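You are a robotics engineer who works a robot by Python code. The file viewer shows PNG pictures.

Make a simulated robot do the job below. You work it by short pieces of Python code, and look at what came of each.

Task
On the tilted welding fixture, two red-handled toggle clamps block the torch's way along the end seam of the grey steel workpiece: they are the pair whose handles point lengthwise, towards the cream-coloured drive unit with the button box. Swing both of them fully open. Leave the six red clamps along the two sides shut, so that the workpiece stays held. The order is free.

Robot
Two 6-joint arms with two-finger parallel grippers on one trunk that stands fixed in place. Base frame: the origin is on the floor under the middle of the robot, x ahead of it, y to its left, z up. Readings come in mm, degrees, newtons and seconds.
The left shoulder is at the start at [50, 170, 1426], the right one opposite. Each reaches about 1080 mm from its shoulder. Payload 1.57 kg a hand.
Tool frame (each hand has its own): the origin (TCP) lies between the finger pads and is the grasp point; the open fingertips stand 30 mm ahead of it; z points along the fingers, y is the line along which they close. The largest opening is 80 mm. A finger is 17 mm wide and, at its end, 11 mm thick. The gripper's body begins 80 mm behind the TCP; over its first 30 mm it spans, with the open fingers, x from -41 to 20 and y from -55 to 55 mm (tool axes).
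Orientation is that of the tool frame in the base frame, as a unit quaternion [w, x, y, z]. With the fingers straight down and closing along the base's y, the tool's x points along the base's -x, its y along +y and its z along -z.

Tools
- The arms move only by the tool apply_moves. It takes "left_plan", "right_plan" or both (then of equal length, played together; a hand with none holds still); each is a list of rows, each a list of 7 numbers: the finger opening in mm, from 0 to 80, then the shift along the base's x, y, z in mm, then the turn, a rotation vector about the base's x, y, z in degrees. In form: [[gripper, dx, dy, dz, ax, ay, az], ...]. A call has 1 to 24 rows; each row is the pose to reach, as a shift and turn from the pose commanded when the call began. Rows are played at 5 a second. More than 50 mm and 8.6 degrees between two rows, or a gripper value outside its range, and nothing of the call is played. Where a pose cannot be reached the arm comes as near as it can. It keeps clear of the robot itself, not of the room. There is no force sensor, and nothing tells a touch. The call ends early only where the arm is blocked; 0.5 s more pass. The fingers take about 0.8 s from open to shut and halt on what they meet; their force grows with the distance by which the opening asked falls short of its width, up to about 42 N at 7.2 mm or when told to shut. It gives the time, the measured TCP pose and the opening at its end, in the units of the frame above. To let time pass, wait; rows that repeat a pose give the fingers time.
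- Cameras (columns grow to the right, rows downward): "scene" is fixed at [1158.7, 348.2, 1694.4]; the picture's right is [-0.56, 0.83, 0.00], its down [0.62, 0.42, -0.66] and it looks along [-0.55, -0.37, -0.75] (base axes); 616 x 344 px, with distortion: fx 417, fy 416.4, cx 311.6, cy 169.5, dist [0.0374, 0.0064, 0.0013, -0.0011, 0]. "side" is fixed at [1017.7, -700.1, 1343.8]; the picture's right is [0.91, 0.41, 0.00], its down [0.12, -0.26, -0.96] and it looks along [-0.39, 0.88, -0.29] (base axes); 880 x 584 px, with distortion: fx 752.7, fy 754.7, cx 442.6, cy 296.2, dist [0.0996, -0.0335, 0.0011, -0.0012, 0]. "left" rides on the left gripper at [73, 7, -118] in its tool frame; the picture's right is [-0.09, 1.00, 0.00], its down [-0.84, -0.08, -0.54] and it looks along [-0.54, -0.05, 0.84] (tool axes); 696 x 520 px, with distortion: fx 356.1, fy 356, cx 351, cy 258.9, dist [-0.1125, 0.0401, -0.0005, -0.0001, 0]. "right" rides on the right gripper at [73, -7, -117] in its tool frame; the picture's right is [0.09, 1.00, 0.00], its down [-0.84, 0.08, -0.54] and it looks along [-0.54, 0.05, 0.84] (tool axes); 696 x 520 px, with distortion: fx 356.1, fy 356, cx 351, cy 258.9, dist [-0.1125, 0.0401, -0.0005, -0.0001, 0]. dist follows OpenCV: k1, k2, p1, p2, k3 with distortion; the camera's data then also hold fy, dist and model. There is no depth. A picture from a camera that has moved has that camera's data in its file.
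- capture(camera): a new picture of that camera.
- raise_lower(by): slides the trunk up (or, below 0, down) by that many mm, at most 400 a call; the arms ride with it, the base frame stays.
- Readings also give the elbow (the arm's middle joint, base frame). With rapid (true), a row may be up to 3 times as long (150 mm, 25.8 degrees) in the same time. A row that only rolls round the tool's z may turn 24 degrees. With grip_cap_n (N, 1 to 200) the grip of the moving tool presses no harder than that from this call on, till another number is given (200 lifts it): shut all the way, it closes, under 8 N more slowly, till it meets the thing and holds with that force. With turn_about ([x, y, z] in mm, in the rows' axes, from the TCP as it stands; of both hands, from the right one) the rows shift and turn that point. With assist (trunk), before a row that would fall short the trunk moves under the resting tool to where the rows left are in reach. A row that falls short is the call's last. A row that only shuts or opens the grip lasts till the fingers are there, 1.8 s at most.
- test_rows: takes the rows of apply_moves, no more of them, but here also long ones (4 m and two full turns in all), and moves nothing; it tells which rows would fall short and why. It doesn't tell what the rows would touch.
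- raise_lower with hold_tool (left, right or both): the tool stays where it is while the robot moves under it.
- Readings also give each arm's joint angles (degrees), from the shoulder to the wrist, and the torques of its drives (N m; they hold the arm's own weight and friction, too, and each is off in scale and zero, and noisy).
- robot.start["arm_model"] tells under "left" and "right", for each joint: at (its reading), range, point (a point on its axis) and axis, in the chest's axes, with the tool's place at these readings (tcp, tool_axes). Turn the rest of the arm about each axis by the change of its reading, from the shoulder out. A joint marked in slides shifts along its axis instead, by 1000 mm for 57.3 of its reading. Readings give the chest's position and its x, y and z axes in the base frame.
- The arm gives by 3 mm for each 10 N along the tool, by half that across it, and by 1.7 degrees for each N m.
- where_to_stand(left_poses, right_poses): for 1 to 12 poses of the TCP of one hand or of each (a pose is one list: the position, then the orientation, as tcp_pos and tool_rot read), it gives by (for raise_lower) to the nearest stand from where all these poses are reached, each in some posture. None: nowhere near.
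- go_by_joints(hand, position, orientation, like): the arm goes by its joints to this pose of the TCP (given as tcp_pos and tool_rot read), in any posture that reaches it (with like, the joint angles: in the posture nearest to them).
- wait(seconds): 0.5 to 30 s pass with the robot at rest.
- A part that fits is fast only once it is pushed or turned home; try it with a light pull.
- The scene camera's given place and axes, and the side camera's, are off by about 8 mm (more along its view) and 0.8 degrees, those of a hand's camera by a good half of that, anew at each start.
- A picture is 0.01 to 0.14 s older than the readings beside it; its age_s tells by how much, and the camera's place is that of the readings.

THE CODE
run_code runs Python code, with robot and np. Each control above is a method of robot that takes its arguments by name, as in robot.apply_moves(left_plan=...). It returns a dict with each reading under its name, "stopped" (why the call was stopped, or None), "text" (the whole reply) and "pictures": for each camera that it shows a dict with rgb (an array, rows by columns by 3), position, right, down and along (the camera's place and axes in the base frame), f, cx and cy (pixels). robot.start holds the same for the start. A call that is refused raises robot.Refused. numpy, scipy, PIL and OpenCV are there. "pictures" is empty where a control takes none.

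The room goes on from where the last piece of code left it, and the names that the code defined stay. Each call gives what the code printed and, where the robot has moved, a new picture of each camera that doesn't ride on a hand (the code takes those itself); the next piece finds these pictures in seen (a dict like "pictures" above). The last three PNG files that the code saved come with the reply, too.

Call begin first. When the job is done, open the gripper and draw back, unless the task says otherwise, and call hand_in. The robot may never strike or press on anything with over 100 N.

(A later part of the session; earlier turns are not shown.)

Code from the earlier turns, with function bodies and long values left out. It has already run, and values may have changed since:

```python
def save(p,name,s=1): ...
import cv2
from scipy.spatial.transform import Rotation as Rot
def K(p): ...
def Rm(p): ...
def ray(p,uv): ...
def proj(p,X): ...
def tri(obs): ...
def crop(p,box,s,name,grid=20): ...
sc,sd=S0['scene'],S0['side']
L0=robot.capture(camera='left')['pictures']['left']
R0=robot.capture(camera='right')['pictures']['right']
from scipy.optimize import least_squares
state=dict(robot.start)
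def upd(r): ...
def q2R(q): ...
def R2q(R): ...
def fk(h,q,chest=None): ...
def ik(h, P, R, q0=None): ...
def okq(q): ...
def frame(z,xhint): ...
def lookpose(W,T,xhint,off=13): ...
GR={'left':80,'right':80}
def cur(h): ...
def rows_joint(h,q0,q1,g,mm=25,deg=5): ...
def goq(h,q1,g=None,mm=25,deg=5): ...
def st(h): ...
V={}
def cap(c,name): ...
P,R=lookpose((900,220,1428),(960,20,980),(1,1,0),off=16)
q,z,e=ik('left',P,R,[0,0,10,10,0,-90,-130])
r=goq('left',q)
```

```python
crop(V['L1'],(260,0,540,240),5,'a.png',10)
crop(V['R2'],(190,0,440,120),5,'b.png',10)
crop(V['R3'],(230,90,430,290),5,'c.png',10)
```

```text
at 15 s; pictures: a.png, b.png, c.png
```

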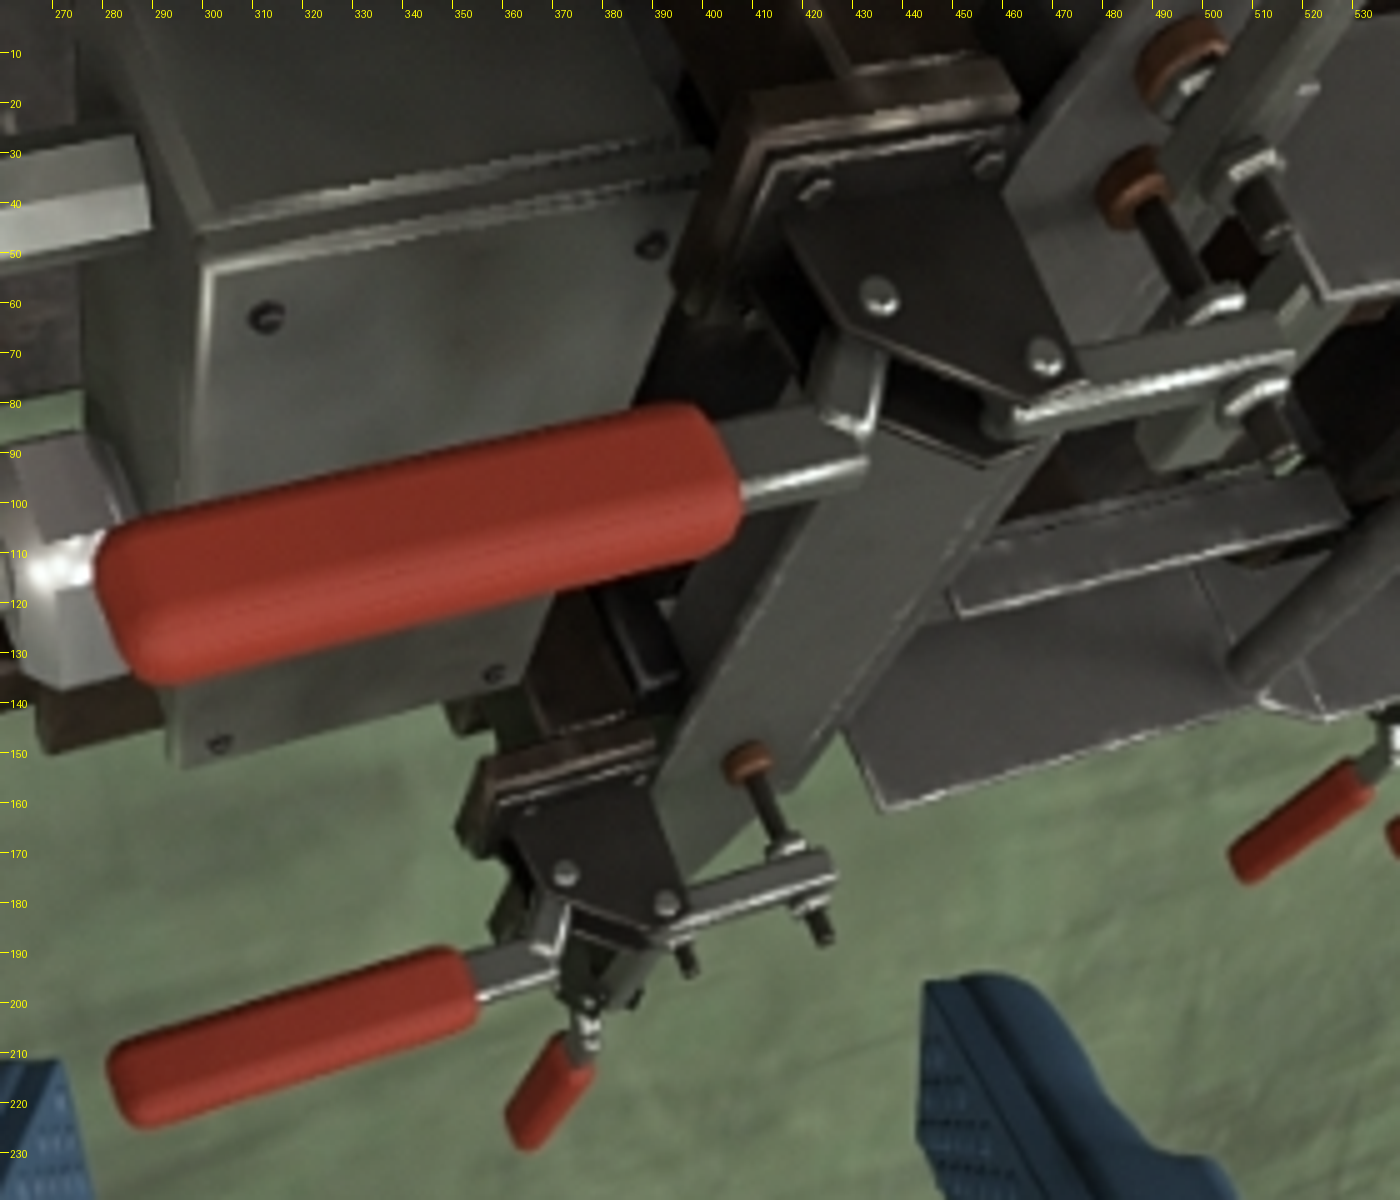

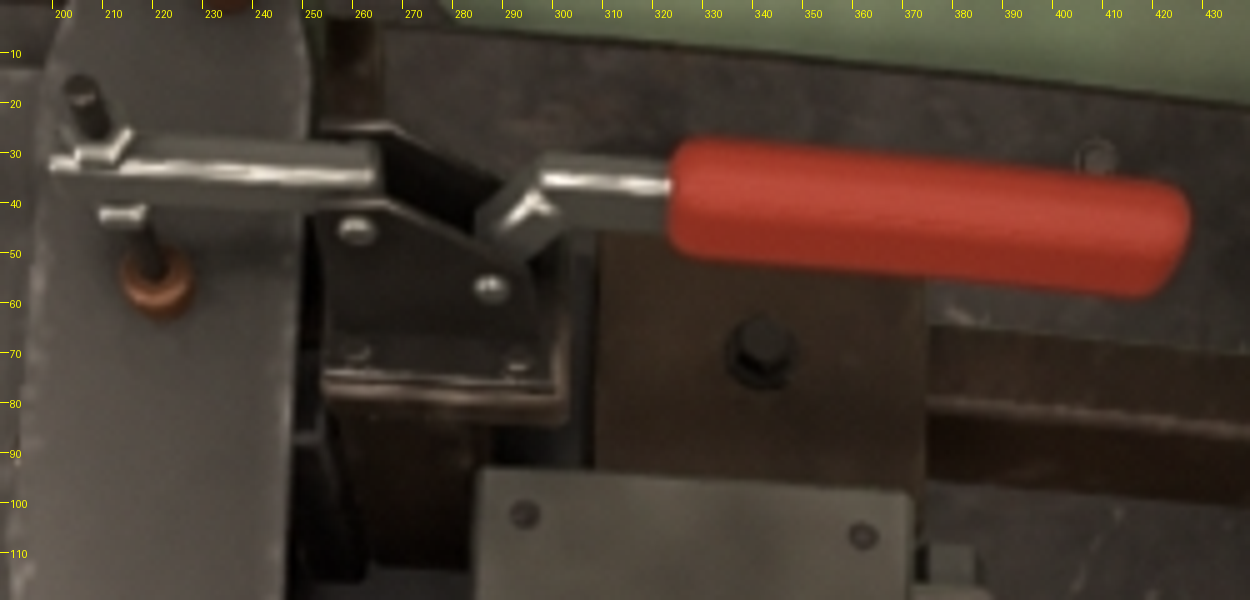

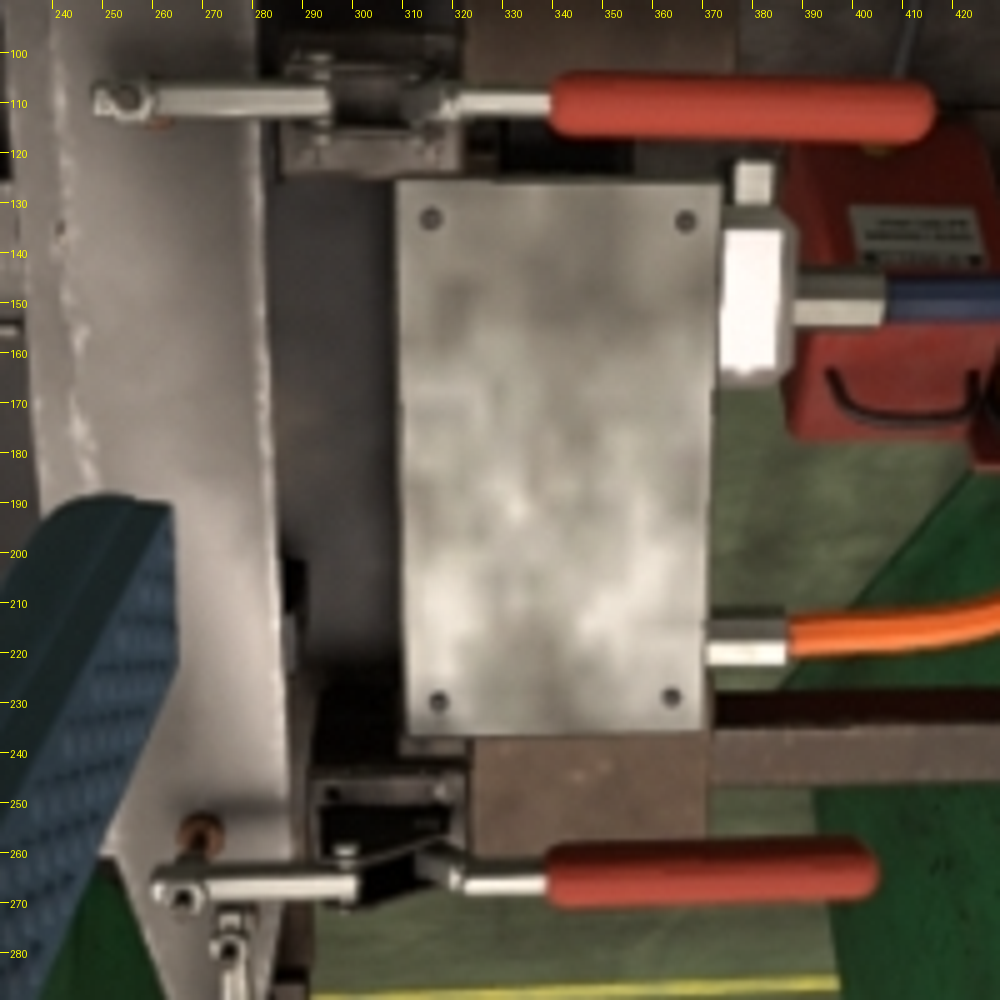

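```python
V['sc0']=sc;V['sd0']=sd
def refine(p,uv,r=4):
    g=p['rgb'].astype(float).mean(2);u,v=uv
    for it in range(3):
        x0,y0=int(round(u)),int(round(v));w=g[y0-r:y0+r+1,x0-r:x0+r+1]
        if w.shape!=(2*r+1,2*r+1): return uv
        bg=np.median(np.r_[w[0],w[-1],w[:,0],w[:,-1]]);m=np.clip(bg-w-.25*(bg-w.min()),0,None)
        yy,xx=np.mgrid[y0-r:y0+r+1,x0-r:x0+r+1];u,v=(m*xx).sum()/m.sum(),(m*yy).sum()/m.sum()
    return (u,v)
OB={'A':{'R1':(298.5,60),'R2':(294.5,102.3),'R3':(315.6,133),'L1':(358.2,134.2),'sd0':(677.5,577)},
'B':{'R1':(363,62.5),'R2':(362.2,106.6),'R3':(366.6,133.6),'L1':(303.4,148.2),'sd0':(627.3,529),'sc0':(247,339)},
'C':{'R1':(300.5,187.5),'R2':(290.3,235.5),'R3':(317.2,229.5),'L1':(389.8,48.2),'sd0':(790,455.7)},
'D':{'R1':(360,187.5),'R2':(360,237.5),'R3':(363.8,228.6),'L1':(312.8,62.8),'sd0':(729.3,419.7)}}
for k in OB:
    for v in OB[k]: OB[k][v]=refine(V[v],OB[k][v],5 if v in('L1','sd0') else 4)
OB['loH']={'R2':(287.8,57),'L1':(372.5,174),'sc0':(201.6,275.8)}
OB['loB']={'R2':(261,45.5),'L1':(393,180),'sc0':(187.6,270)}
OB['hiH']={'L1':(435.3,58.5),'sc0':(183.8,333)}
OB['hiB']={'L1':(468.5,70.7),'sc0':(164,325.3)}
OB['bolt1']={'R1':(524.5,17.5),'R2':(517.5,87.5),'R3':(501.5,80),'L1':(118.5,179),'L0':(322,129),'R0':(614.5,194.5),'sd0':(501,507)}
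OB['bolt2']={'R1':(500.5,213.5),'L0':(451,279.5),'sd0':(651.5,348.5)}
def redmask(p):
    a=p['rgb'].astype(float);return (a[...,0]>1.7*a[...,1])&(a[...,0]>1.7*a[...,2])&(a[...,0]>75)
for k in OB: print(k,tri([(V[v],uv) for v,uv in OB[k].items() if v[0] in 'RL']) if sum(v[0] in 'RL' for v in OB[k])>1 else '')
def grp(v): return {'R':0,'L':1}.get(v[0],2 if v.startswith('sc') else 3)
def corr(p,d):
    R=Rm(p);R2=Rot.from_rotvec(np.radians(d[3:])).as_matrix()@R
    q=dict(p);q['position']=np.array(p['position'])+R.T@d[:3];q['right'],q['down'],q['along']=R2;return q
names=list(OB)
X0=np.array([tri([(V[v],uv) for v,uv in OB[k].items()])[0] for k in names])
SIG=np.array([[3,3,3,.3,.3,.3]]*2+[[5,5,8,.5,.5,.5]]*2)
def f(x):
    D=x[:24].reshape(4,6);X=x[24:].reshape(-1,3);res=[(D/SIG).ravel()]
    for i,k in enumerate(names):
        for v,uv in OB[k].items(): res.append((proj(corr(V[v],D[grp(v)]),X[i])[0]-uv)/.7)
    return np.concatenate(res)
s=least_squares(f,np.r_[np.zeros(24),X0.ravel()],loss='soft_l1')
DC=s.x[:24].reshape(4,6);PT=dict(zip(names,s.x[24:].reshape(-1,3)));print(DC)
for k in names: print(k,PT[k],{v:np.round(proj(corr(V[v],DC[grp(v)]),PT[k])[0]-uv,1).tolist() for v,uv in OB[k].items()})
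l=(PT['B']-PT['A']+PT['D']-PT['C']);l/=np.linalg.norm(l);c=(PT['C']-PT['A']+PT['D']-PT['B']);c/=np.linalg.norm(c);print(l,c,l@c,np.cross(c,l))
print(PT['hiH']-PT['loH'],PT['hiB']-PT['loB'],PT['bolt2']-PT['bolt1'])
```

```text
A (array([972.385, -38.063, 871.471]), [array([-0.4,  1.1]), array([-1.3, -2.1]), array([1.1, 0.3]), array([-0.4, -0.6])])
B (array([918.914,  23.888, 862.25 ]), [array([-1. ,  1.4]), array([-1.6,  0.7]), array([ 0.3, -0.8]), array([-1.5,  1.6])])
C (array([1063.009,   50.624,  973.177]), [array([-1.1,  2.5]), array([-2.4,  1.3]), array([ 0.3, -1.4]), array([-3.9,  2.6])])
D (array([1005.399,  110.909,  968.324]), [array([-0.6,  1.2]), array([-1.2,  0.8]), array([ 0.2, -0.9]), array([-1.8,  1.7])])
loH (array([943.713, -77.578, 886.288]), [array([-2.4,  1.3]), array([-1.6,  1.1])])
loB (array([ 954.181, -104.275,  899.809]), [array([-2.6,  1.4]), array([-1.7,  1.1])])
hiH 
hiB 
bolt1 (array([716.588, 204.833, 725.184]), [array([ 0.1, -0.1]), array([-0.3,  1.3]), array([0.2, 0.3]), array([-4. , -2.7]), array([-5.1, -2.8]), array([-0.8,  1.5])])
bolt2 (array([886.832, 380.536, 933.552]), [array([-0.5,  1.1]), array([-0.6, -1.6])])
[[-1.552  4.546  2.746 -0.132 -0.359 -0.147]
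 [-3.707  0.668 -0.514 -0.139  0.352 -0.105]
 [ 0.179 -1.459  2.582 -0.062 -0.064  0.654]
 [ 4.096 -1.803 -0.883  0.686 -0.164  0.157]]
A [977.008 -30.59  863.682] {'R1': [-0.2, 0.5], 'R2': [-0.8, -0.2], 'R3': [0.5, -1.6], 'L1': [0.1, -7.1], 'sd0': [-0.6, -0.4]}
B [919.064  29.178 862.167] {'R1': [0.0, 0.8], 'R2': [-0.3, 0.5], 'R3': [0.7, -1.5], 'L1': [0.2, 0.2], 'sd0': [0.2, 0.4], 'sc0': [0.4, -40.2]}
C [1063.225   54.817  971.959] {'R1': [-0.5, 0.5], 'R2': [-1.2, -0.2], 'R3': [0.3, -2.9], 'L1': [-1.7, 0.1], 'sd0': [0.2, -0.6]}
D [1004.943  115.253  969.588] {'R1': [0.4, 0.5], 'R2': [0.6, 0.2], 'R3': [0.6, -1.4], 'L1': [0.6, 0.2], 'sd0': [0.6, 0.4]}
loH [942.831 -72.461 885.841] {'R2': [0.0, 0.0], 'L1': [0.1, 0.4], 'sc0': [-0.0, 0.7]}
loB [953.27  -99.123 899.305] {'R2': [0.1, 0.0], 'L1': [0.0, 0.3], 'sc0': [-0.2, 0.5]}
hiH [1066.382   52.231 1039.739] {'L1': [-0.1, -0.1], 'sc0': [-0.1, -0.2]}
hiB [1076.834   24.544 1051.606] {'L1': [-0.0, -0.0], 'sc0': [-0.0, -0.0]}
bolt1 [716.334 205.96  730.962] {'R1': [-0.1, -0.4], 'R2': [0.2, 0.1], 'R3': [-0.4, 0.5], 'L1': [-0.1, -0.3], 'L0': [-0.5, -1.5], 'R0': [0.1, 0.3], 'sd0': [0.1, -0.0]}
bolt2 [883.425 372.93  941.465] {'R1': [-0.1, -0.1], 'L0': [0.2, 0.4], 'sd0': [-0.5, 0.2]}
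[-0.695  0.719 -0.023] [0.53  0.528 0.664] -0.004187220052402507 [-0.489 -0.449  0.748]
[123.551 124.693 153.898] [123.564 123.668 152.301] [167.09  166.971 210.504]
at 15 s; pictures: none, as the robot has not moved
```

```python
OB['B'].pop('sc0');OB['A'].pop('L1')
s=least_squares(f,s.x,loss='soft_l1')
DC=s.x[:24].reshape(4,6);PT=dict(zip(names,s.x[24:].reshape(-1,3)));print(DC)
for k in names: print(k,PT[k],{v:np.round(proj(corr(V[v],DC[grp(v)]),PT[k])[0]-uv,1).tolist() for v,uv in OB[k].items()})
def CV(v): return corr(V[v],DC[grp(v)])
def rays(p,uv):
    x=cv2.undistortPointsIter(np.array(uv,float).reshape(-1,1,2),K(p),np.array(p['dist'],float),None,None,(3,100,1e-9))[:,0]
    d=np.c_[x,np.ones(len(x))]@Rm(p);return d/np.linalg.norm(d,axis=1)[:,None]
def contour(v,seed,up=4):
    a=cv2.resize(V[v]['rgb'],None,fx=up,fy=up,interpolation=cv2.INTER_CUBIC).astype(float)
    red=a[...,0]-(a[...,1]+a[...,2])/2
    m=((red>42)&(a[...,0]>1.5*a[...,1])&(a[...,1]<1.45*a[...,2]+8)).astype(np.uint8)
    n_,lab=cv2.connectedComponents(m);k=lab[int(seed[1]*up),int(seed[0]*up)]
    cs,_=cv2.findContours((lab==k).astype(np.uint8),cv2.RETR_EXTERNAL,cv2.CHAIN_APPROX_NONE)
    cc=max(cs,key=len)[:,0].astype(float);cc=(cc+.5)/up-.5
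    return cc[::max(1,len(cc)//60)]
def sdist(p,uv,cen,F,half,rad):
    o=np.array(p['position']);d=rays(p,uv);t0=(cen-o)@d.T
    ts=t0[:,None]+np.linspace(-70,70,281)[None]
    X=(o+d[:,None]*ts[...,None]-cen)@F
    q=np.abs(X)-(half-rad);sd_=np.linalg.norm(np.maximum(q,0),axis=2)+np.minimum(q.max(2),0)-rad
    return sd_.min(1)
c=np.array([.528,.531,.656]);c/=np.linalg.norm(c);l=np.cross([0,0,1],c);l/=np.linalg.norm(l);n=np.cross(c,l);F0=np.array([l,c,n]).T;print(l,c,n)
seeds={'lo':{'R1':(375,15),'R2':(375,42),'L1':(318,206),'sc0':(245,258),'sd0':(565,513),'R3':(360,111)},'hi':{'R1':(370,225),'R2':(370,266),'R3':(370,264),'L1':(340,108),'sc0':(240,306),'sd0':(720,353)}}
HF={}
for k in seeds:
    cs={v:contour(v,s_) for v,s_ in seeds[k].items()}
    def g(x):
        F=F0@Rot.from_rotvec(np.radians([0,x[7],x[8]])).as_matrix()
        return np.concatenate([sdist(CV(v),cs[v],x[:3],F,x[3:6],x[6]) for v in cs])
    x0=np.r_[{'lo':(861,-23,903),'hi':(984,100,1056)}[k],53,8,12,5,0,0]
    ss=least_squares(g,x0,loss='cauchy',f_scale=.7,diff_step=None,x_scale=1);HF[k]=ss.x
    print(k,ss.x,np.median(np.abs(ss.fun)),'pivot rel',(PT[k+'H']-ss.x[:3])@F0,'bar',(PT[k+'B']-ss.x[:3])@F0)
print((HF['hi'][:3]-HF['lo'][:3])@F0)
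for k in 'ABCD': print(k,(PT[k]-HF['lo'][:3])@F0)
```

```text
[[-1.407  4.996  3.025 -0.123 -0.407 -0.113]
 [-3.869  0.542 -0.625 -0.091  0.342 -0.088]
 [ 0.023 -0.696  2.695  0.137 -0.223  0.007]
 [ 4.325 -1.305 -1.385  0.632 -0.117  0.263]]
A [977.385 -29.373 863.316] {'R1': [-0.1, 0.6], 'R2': [-0.7, 0.2], 'R3': [0.5, -1.6], 'sd0': [-0.2, -0.0]}
B [918.826  29.429 862.978] {'R1': [0.1, 0.7], 'R2': [-0.3, 0.2], 'R3': [0.7, -1.5], 'L1': [0.2, 0.3], 'sd0': [0.0, 0.1]}
C [1062.969   55.189  972.736] {'R1': [-0.6, 0.5], 'R2': [-1.3, -0.2], 'R3': [0.2, -2.8], 'L1': [-1.6, 0.0], 'sd0': [0.1, -0.7]}
D [1004.664  115.57   970.343] {'R1': [0.4, 0.5], 'R2': [0.6, 0.1], 'R3': [0.5, -1.3], 'L1': [0.6, 0.2], 'sd0': [0.5, 0.4]}
loH [942.98  -71.854 886.443] {'R2': [-0.0, -0.0], 'L1': [0.1, 0.1], 'sc0': [0.2, 0.1]}
loB [953.377 -98.449 899.989] {'R2': [0.0, -0.0], 'L1': [0.1, 0.1], 'sc0': [-0.0, 0.1]}
hiH [1067.263   50.242 1036.415] {'L1': [-0.1, -0.1], 'sc0': [-0.1, -0.2]}
hiB [1077.53    22.848 1049.263] {'L1': [-0.0, -0.0], 'sc0': [-0.0, -0.0]}
bolt1 [716.286 205.988 731.769] {'R1': [-0.0, -0.4], 'R2': [0.2, -0.0], 'R3': [-0.4, 0.5], 'L1': [-0.1, -0.4], 'L0': [-0.4, -1.6], 'R0': [0.0, 0.3], 'sd0': [0.1, -0.1]}
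bolt2 [882.921 372.589 942.557] {'R1': [-0.1, -0.0], 'L0': [0.2, 0.5], 'sd0': [-0.5, 0.3]}
[-0.709  0.705  0.   ] [0.53  0.533 0.659] [-0.465 -0.467  0.752]
lo [864.222 -22.604 896.906  53.37    8.307  11.251   4.837  -0.25    0.087] 0.5029550783391823 pivot rel [-90.574   8.608 -21.45 ] bar [-116.698    8.862   -3.665]
hi [ 988.027  101.65  1052.003   55.916    7.431   15.276   12.288   -0.49     0.227] 0.7614362692921262 pivot rel [-92.435   4.332 -24.519] bar [-119.031    3.632   -6.824]
[ -0.179 234.139   1.081]
A [-85.017  34.274 -74.681]
B [ -2.031  34.358 -75.204]
C [-86.08  196.871 -71.653]
D [ -2.161 196.578 -74.577]
at 15 s; pictures: none, as the robot has not moved
```

```python
import time;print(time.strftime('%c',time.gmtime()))
def cap(c,name,w=True):
    if w: upd(robot.wait(seconds=.5))
    p=robot.capture(camera=c)['pictures'][c];V[name]=p;return p
r=goq('left',[3,0,1,1,0,-80,0],mm=35,deg=7);st('left')
crop(cap('left','L2'),(0,0,696,520),1.5,'a.png',50)
r=goq('left',[45,0,1,1,0,-60,0],mm=35,deg=7);st('left')
crop(cap('left','L3'),(0,0,696,520),1.5,'b.png',50)
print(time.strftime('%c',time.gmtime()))
```

```text
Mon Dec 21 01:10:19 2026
left tcp [523.4, 195.2, 1208.3] q [3.1, 0.0, 0.3, 1.6, 0.2, -79.8, 0.2] gap 80.1 tq [0.29, 0.0, 0.15, 0.13, 0.01, 0.17, -0.03] chest [2.5, -0.4, 1425.6] t 19.7
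left tcp [436.7, 555.4, 1233.1] q [45.1, 0.0, 0.4, 1.6, 0.2, -60.1, -0.4] gap 80.1 tq [-0.44, -0.01, -0.6, -0.29, -0.06, 0.63, 0.01] chest [0.7, 0.1, 1424.6] t 23.0
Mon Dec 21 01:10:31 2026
at 23 s; pictures: scene, side, a.png, b.png
```

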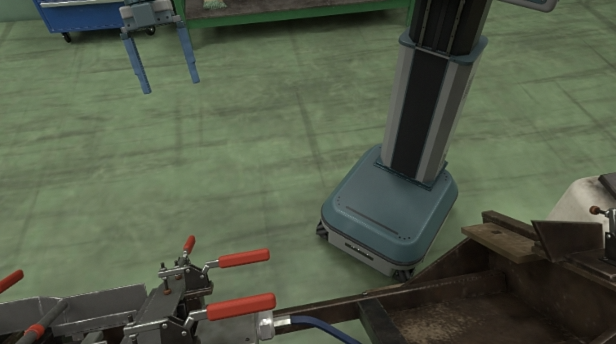

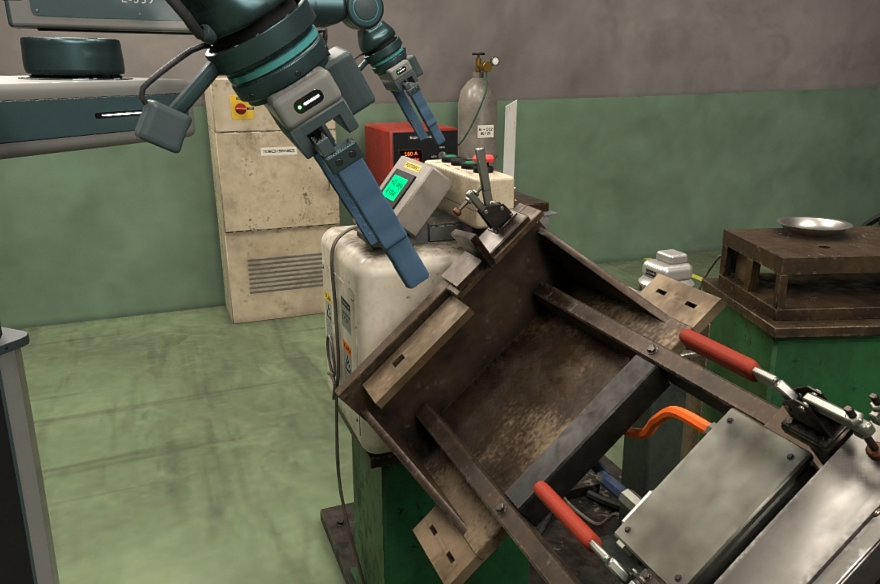

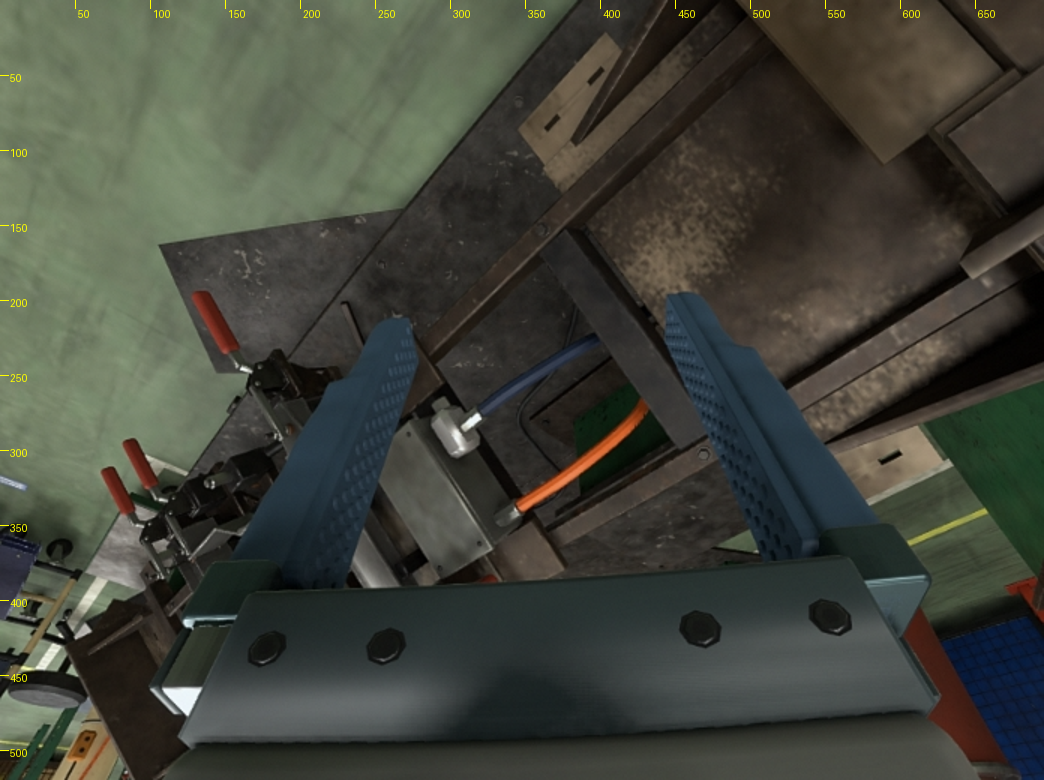

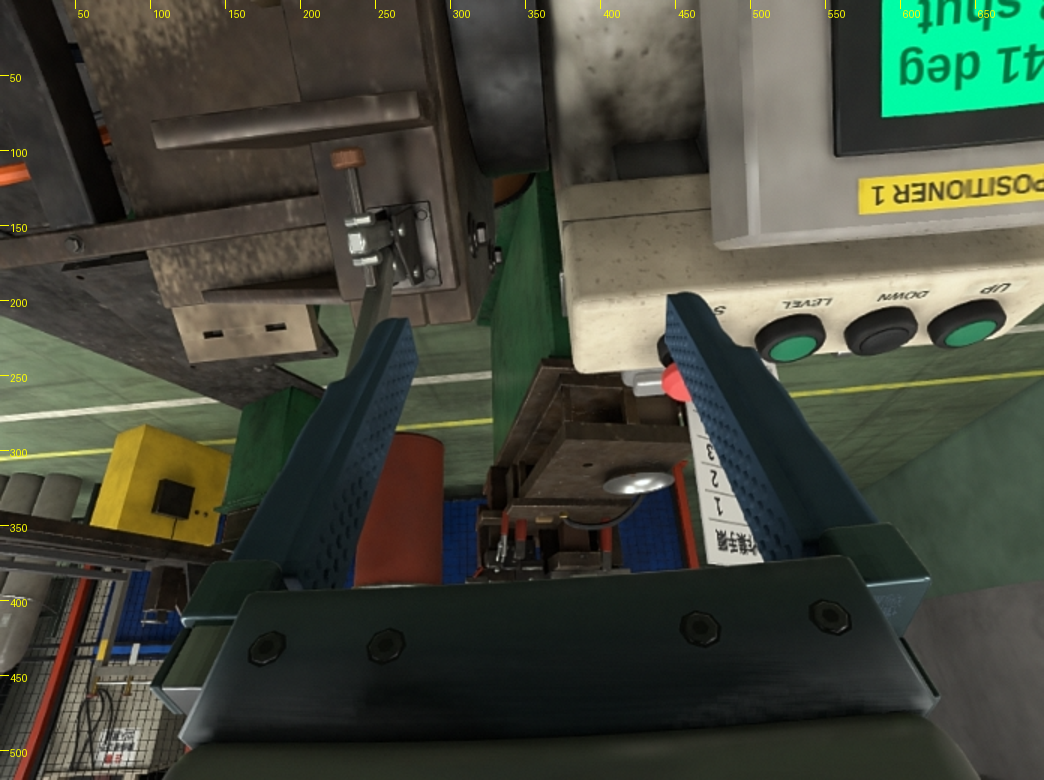

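```python
r=goq('left',[45,0,.5,.5,70,-85,0],mm=35,deg=7);st('left')
r=goq('left',[102,0,.5,.5,70,-85,0],mm=35,deg=7);st('left')
crop(cap('left','L4'),(0,0,696,520),1.5,'a.png',50)
r=goq('left',[102,0,.5,.5,35,-90,-90],mm=35,deg=7);st('left')
crop(cap('left','L5'),(0,0,696,520),1.5,'b.png',50)
crop(sd,(360,140,470,250),8,'c.png',0)
```

```text
left tcp [506.7, 334.2, 1350.7] q [45.0, 0.0, 0.1, 0.8, 70.2, -84.7, 0.1] gap 80.1 tq [-0.54, -0.01, 0.17, 0.2, 0.77, 0.11, 0.03] chest [0.8, -0.1, 1424.6] t 26.7
left tcp [162.1, 640.7, 1350.0] q [102.0, 0.0, 0.2, 0.9, 70.0, -85.3, 0.2] gap 80.1 tq [-0.55, 0.01, 0.51, 0.38, 0.79, 0.14, 0.0] chest [0.3, 0.1, 1424.6] t 30.1
left tcp [86.3, 604.0, 1244.9] q [102.0, 0.0, 0.1, 0.8, 35.0, -89.6, -90.2] gap 80.1 tq [0.46, 0.0, -0.11, 0.02, 0.4, 0.05, 0.03] chest [0.4, 1.2, 1425.4] t 34.1
at 35 s; pictures: scene, side, a.png, b.png, c.png
```

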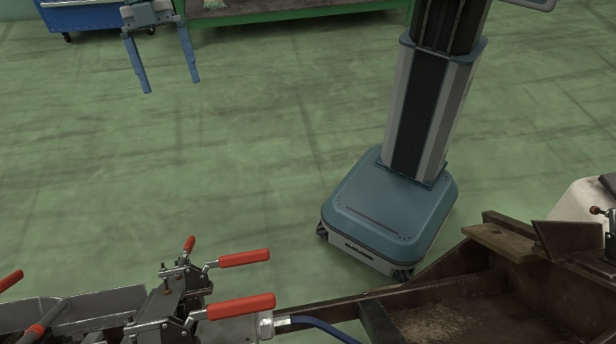

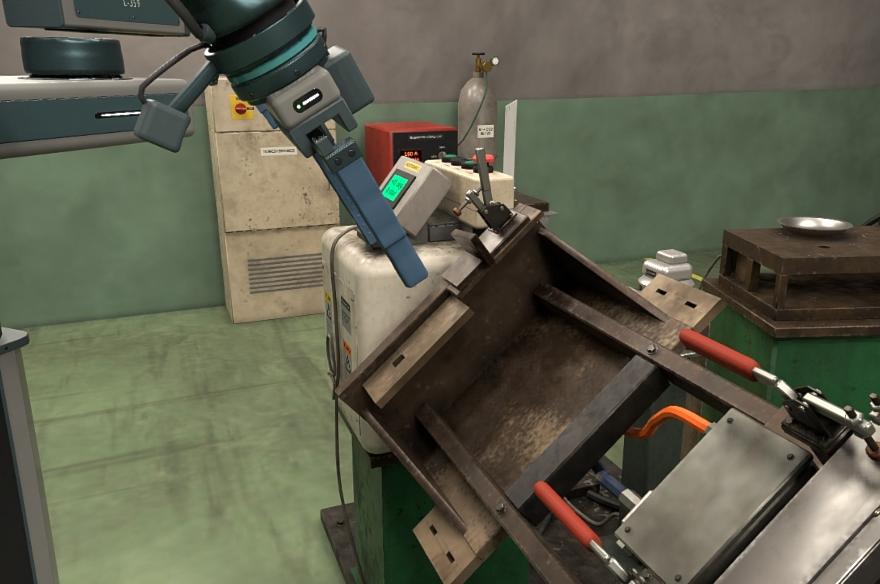

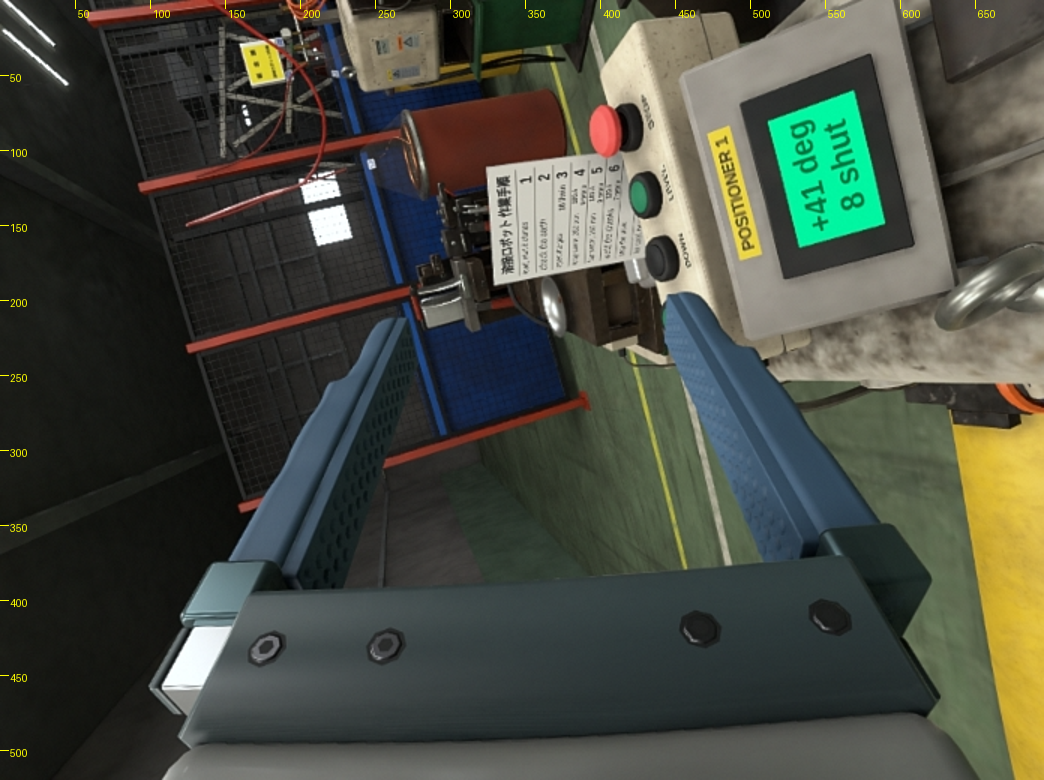

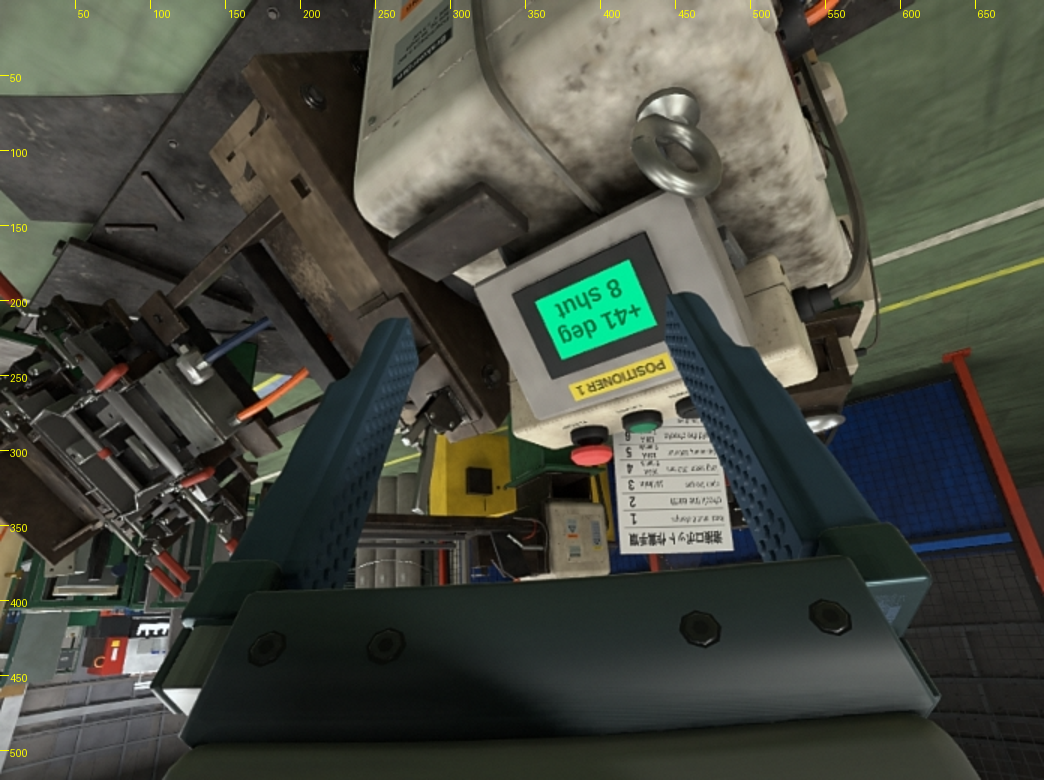

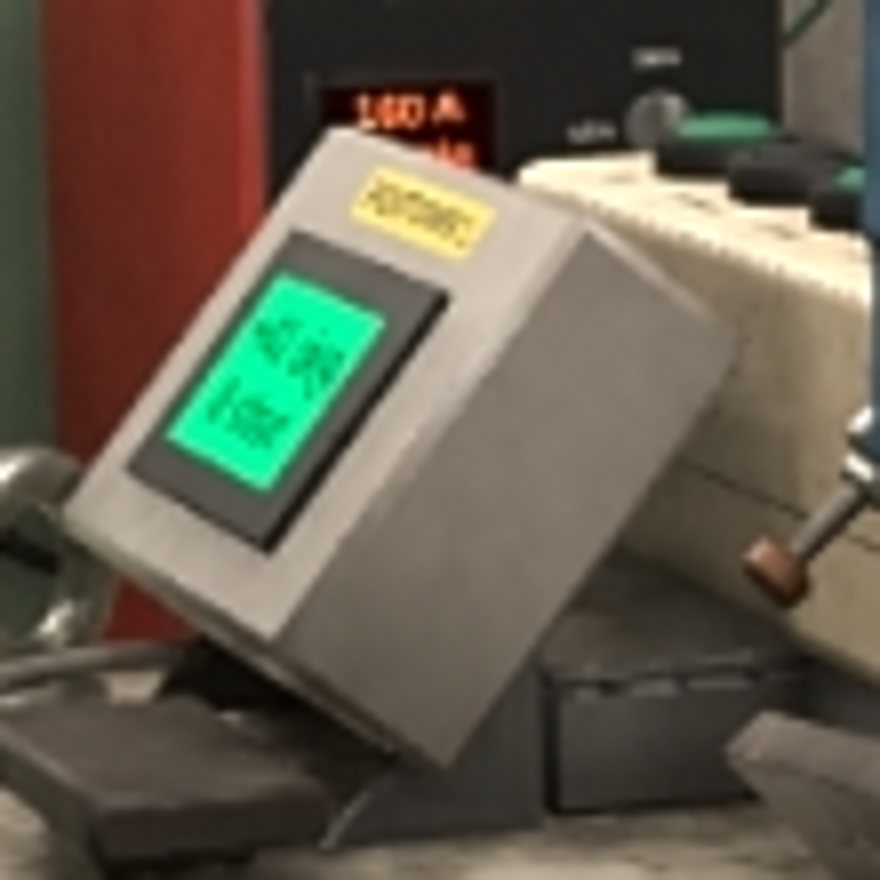

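```python
r=goq('left',[104,0,.3,.3,-10,-90,-90],mm=35,deg=7);st('left')
crop(cap('left','L6'),(0,0,696,520),1.5,'a.png',50)
r=goq('left',[104,0,.3,.3,-35,-90,-90],mm=35,deg=7);st('left')
crop(cap('left','L7'),(0,0,696,520),1.5,'b.png',50)
p=V['L7'];print(p['position'],p['along'])
for z in (1200,1000,800,600): print(z,proj(p,[[-50,560,z],[100,560,z],[-50,700,z]]))
```

```text
left tcp [-85.4, 559.0, 1208.3] q [104.0, 0.0, 0.1, 0.4, -10.1, -90.0, -90.0] gap 80.1 tq [-0.18, -0.01, 0.14, -0.03, -0.19, -0.09, 0.01] chest [0.3, 1.1, 1425.4] t 36.4
left tcp [-170.1, 539.5, 1244.7] q [103.9, 0.0, 0.2, 0.5, -34.9, -90.3, -90.1] gap 80.1 tq [-0.45, -0.01, 0.13, 0.18, -0.45, -0.01, 0.0] chest [0.3, 1.2, 1425.4] t 38.5
[-164.4  548.1 1382.7] [-0.024 -0.064 -0.998]
1200 [[357.298 489.301]
 [308.511 781.782]
 [623.187 536.774]]
1000 [[365.005 377.73 ]
 [341.932 507.765]
 [493.355 399.52 ]]
800 [[367.43  341.424]
 [352.043 429.671]
 [452.248 356.021]]
600 [[368.606 323.533]
 [357.113 390.068]
 [431.838 334.437]]
at 39 s; pictures: scene, side, a.png, b.png
```

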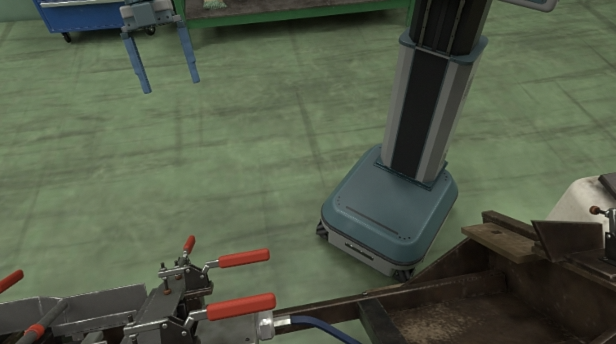

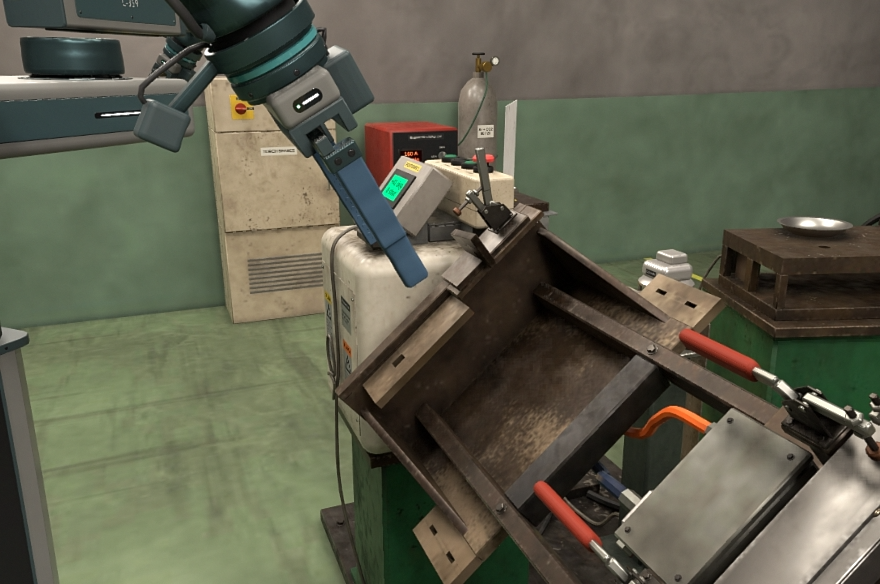

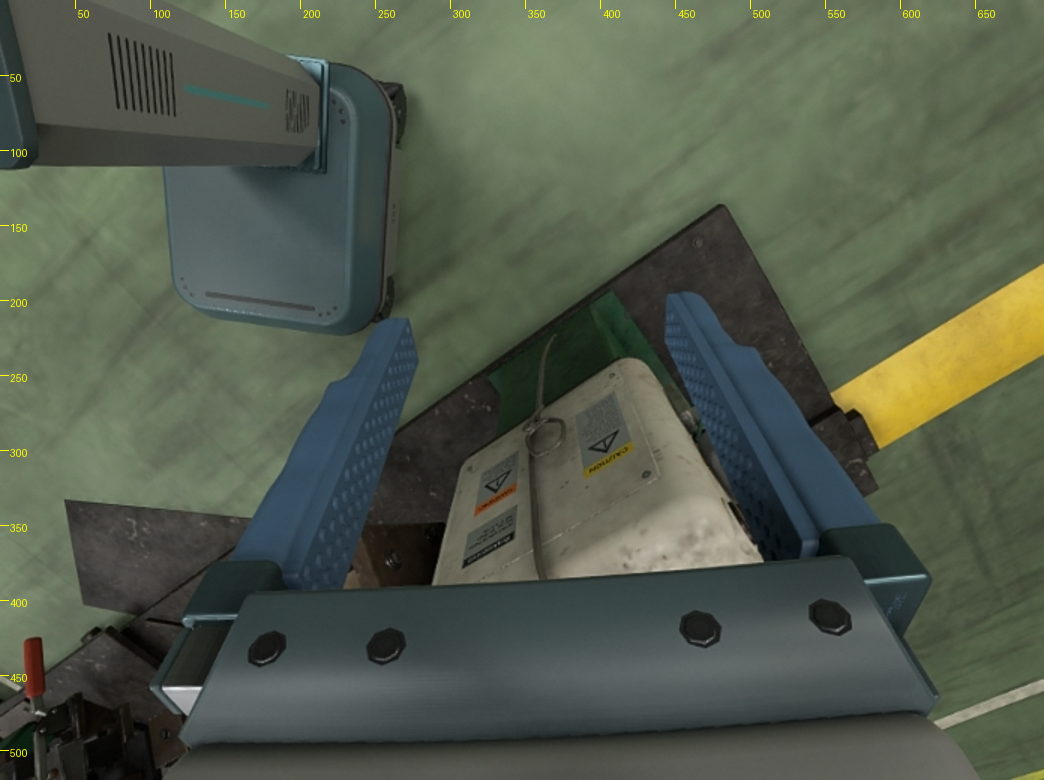

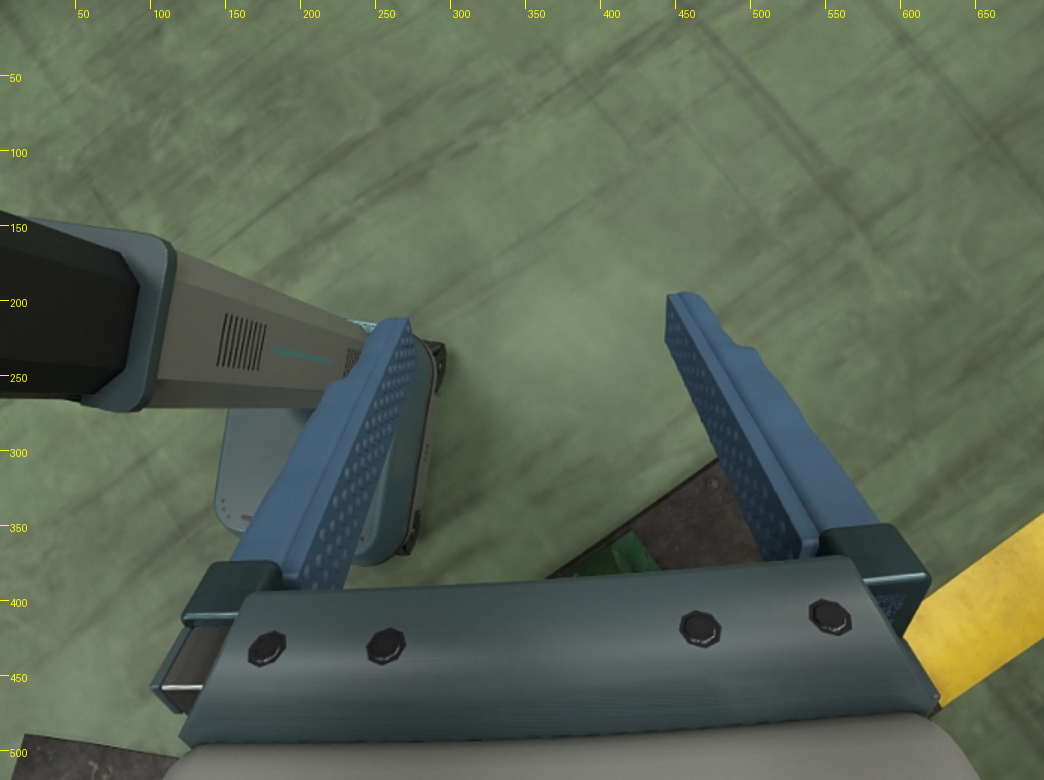

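```python
def onz(p,uv,z):
    o,d=ray(p,uv);return o+d*(z-o[2])/d[2]
for z in (500,600,700,800): print(z,onz(CV('L6'),(420,238),z),onz(CV('L6'),(308,308),z),proj(CV('sd0'),onz(CV('L6'),(420,238),z)))
print('eye',tri([(CV('L5'),(452,105)),(CV('sd0'),(361,205))]))
H={'lo':HF['lo'][:3]-90.6*l-21.5*n}
H['hi']=H['lo']+234*c
def pose(k,th,al,r=115,h=21.5,dc=0,back=0):
    t=np.radians(th);a=np.radians(al)
    e=np.cos(t)*l+np.sin(t)*n;m=-np.sin(t)*l+np.cos(t)*n
    u=np.cos(a)*l+np.sin(a)*n;x=-np.sin(a)*l+np.cos(a)*n
    return H[k]+r*e+h*m+dc*c+back*u,frame(-u,x)
for k in ('hi','lo'):
  for a0 in (15,):
    q=np.array([-30,0,10,10,-60,-60,0.])
    P,R=pose(k,0,a0,back=70);q,z,e=ik('right',P,R,q);print(k,'pre',P,q,round(z),e<.1)
    for th in range(0,101,10):
        P,R=pose(k,th,a0+th);q,z,e=ik('right',P,R,q);print(k,a0,th,P,q,round(z),okq(q))
```

```text
500 [129.972 744.628 500.   ] [374.54  489.058 500.   ] [[346.966 420.329]]
600 [ 98.304 721.22  600.   ] [313.692 496.141 600.   ] [[329.274 384.057]]
700 [ 66.635 697.811 700.   ] [252.843 503.225 700.   ] [[310.769 346.322]]
800 [ 34.966 674.402 800.   ] [191.995 510.308 800.   ] [[291.36  306.963]]
eye (array([ 196.635,  725.045, 1041.104]), [array([0.2, 0.5]), array([-0.2,  0.2])])
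hi pre [ 914.663  158.622 1064.727] [-33.415   0.     12.111  12.111 -77.942 -68.686 -52.233] 1107 True
hi 15 0 [ 971.027  119.412 1051.099] [-29.115   0.     12.909  12.909 -77.547 -64.483 -53.228] 1093 True
hi 15 10 [ 965.786  106.369 1065.874] [-27.159   0.     12.06   12.06  -67.727 -56.987 -58.553] 1135 True
hi 15 20 [ 963.487   91.564 1079.709] [-24.492   0.     11.405  11.405 -55.733 -50.009 -66.727] 1174 True
hi 15 30 [ 964.197   75.447 1092.183] [-21.211   0.     10.999  10.999 -40.687 -44.537 -78.575] 1208 True
hi 15 40 [ 967.897   58.507 1102.918] [-17.492   0.     10.886  10.886 -22.683 -41.897 -93.906] 1238 True
hi 15 50 [ 974.473   41.259 1111.586] [ -13.578    0.      11.09    11.09    -3.98   -43.108 -110.316] 1261 True
hi 15 60 [ 983.725   24.227 1117.926] [  -9.736    0.      11.615   11.615   12.257  -48.034 -124.464] 1277 True
hi 15 70 [ 995.373    7.929 1121.743] [  -6.205    0.      12.434   12.434   24.708  -55.577 -134.828] 1286 True
hi 15 80 [1009.063   -7.141 1122.923] [  -3.159    0.      13.503   13.503   33.918  -64.561 -141.749] 1287 True
hi 15 90 [1024.378  -20.523 1121.429] [  -0.695    0.      14.761   14.761   40.948  -74.157 -146.073] 1280 False
hi 15 100 [1040.853  -31.813 1117.306] [   1.159    0.      16.144   16.144   46.71   -83.864 -148.492] 1266 False
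lo pre [790.556  33.81  910.533] [-30.263   0.      7.202   7.202 -77.661 -65.605 -52.956] 953 True
lo 15 0 [846.92   -5.4   896.906] [-25.032   0.      8.112   8.112 -77.08  -60.5   -54.239] 939 True
lo 15 10 [841.68  -18.443 911.681] [-22.402   0.      7.328   7.328 -66.419 -52.605 -60.821] 981 True
lo 15 20 [839.38  -33.248 925.516] [-18.891   0.      6.774   6.774 -52.756 -45.462 -71.149] 1020 True
lo 15 30 [840.091 -49.365 937.99 ] [-14.67    0.      6.507   6.507 -35.048 -40.515 -86.217] 1054 True
lo 15 40 [843.79  -66.305 948.725] [ -10.031    0.       6.572    6.572  -14.442  -39.513 -104.761] 1084 True
lo 15 50 [850.366 -83.553 957.393] [  -5.345    0.       6.984    6.984    4.829  -43.17  -122.368] 1107 True
lo 15 60 [ 859.618 -100.585  963.733] [  -0.974    0.       7.729    7.729   19.54   -50.444 -135.596] 1123 True
lo 15 70 [ 871.266 -116.883  967.55 ] [   2.816    0.       8.762    8.762   29.799  -59.72  -144.321] 1132 True
lo 15 80 [ 884.956 -131.953  968.73 ] [   5.879    0.      10.022   10.022   37.021  -69.815 -149.731] 1133 True
lo 15 90 [ 900.271 -145.335  967.236] [   8.18     0.      11.436   11.436   42.468  -80.069 -152.866] 1126 True
lo 15 100 [ 916.746 -156.625  963.113] [   9.757    0.      12.934   12.934   47.019  -90.144 -154.375] 1112 True
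at 39 s; pictures: none, as the robot has not moved
```

```python
X,e=tri([(CV('sd0'),(471,313)),(CV('L2'),(590,109)),(CV('R3'),(647,191))]);print(X,e,(X-H['lo'])@F0)
X,e=tri([(CV('sd0'),(380,408)),(CV('sc0'),(461,229))]);print(X,e,(X-H['lo'])@F0)
P,R=pose('lo',0,15);P=P+70*l
q,z,e=ik('right',P,R,[-30,0,10,10,-60,-60,0.]);print(P,q,z,'wrist',P-220*R[:,2],(P-220*R[:,2]-H['lo'])@F0)
qpre,zpre=q,z
r=goq('right',qpre,mm=30,deg=6);st('right')
r=upd(robot.raise_lower(by=-150));st('right');print(r['text'])
crop(cap('right','R4'),(0,0,696,520),1.5,'a.png',50)
```

```text
[567.981 450.559 934.75 ] [array([-0.2, -3.2]), array([ 0.1, -3.2]), array([-3.2, -0.9])] [634.295 120.198 -33.485]
[447.403 333.244 779.727] [array([-1.6, -1.5]), array([-0.5,  1.3])] [ 637.078 -108.479  -39.252]
[797.282  43.957 896.906] [-30.728   0.      7.516   7.516 -77.706 -66.059 -52.847] 938.9607078921542 wrist [620.139 167.188 939.736] [397.504   0.     78.44 ]
right tcp [796.9, 46.5, 1382.9] q [-30.8, 0.0, 7.6, 7.5, -77.7, -66.3, -52.7] gap 79.6 tq [0.55, 0.01, -0.09, -0.02, -0.98, 0.18, 0.03] chest [-1.0, 0.3, 1426.6] t 43.9
right tcp [797.4, 46.6, 1233.0] q [-30.7, 0.0, 7.6, 7.5, -77.8, -66.3, -52.7] gap 79.6 tq [0.32, -0.01, 0.09, 0.12, -0.82, 0.09, -0.05] chest [0.2, 1.3, 1276.2] t 46.1
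time_s: 46.1
left_tcp_pos: [-170.5, 539.5, 1094.9]
left_tool_rot: [-0.298, -0.116, 0.947, -0.038]
left_finger_gap: 80.1
left_joint angles: [103.8, 0.0, 0.2, 0.5, -34.9, -90.2, -89.9]
left_joint torques: [0.48, -0.01, -0.35, -0.07, -0.41, 0.04, -0.04]
left_elbow: [-23.2, 470.2, 1278.4]
right_tcp_pos: [797.4, 46.6, 1233.0]
right_tool_rot: [-0.039, 0.603, -0.483, 0.634]
right_finger_gap: 79.6
right_joint angles: [-30.7, 0.0, 7.6, 7.5, -77.8, -66.3, -52.7]
right_joint torques: [0.32, -0.01, 0.09, 0.12, -0.82, 0.09, -0.05]
right_elbow: [533.5, 117.7, 1275.3]
trunk travel left (down, up): [-781.0, 189.0]
chest position: [0.2, 1.3, 1276.2]
chest axes: [[1.0, 0.0, -0.0003], [0.0, 1.0, -0.001], [0.0003, 0.001, 1.0]]
at 47 s; pictures: scene, side, a.png
```

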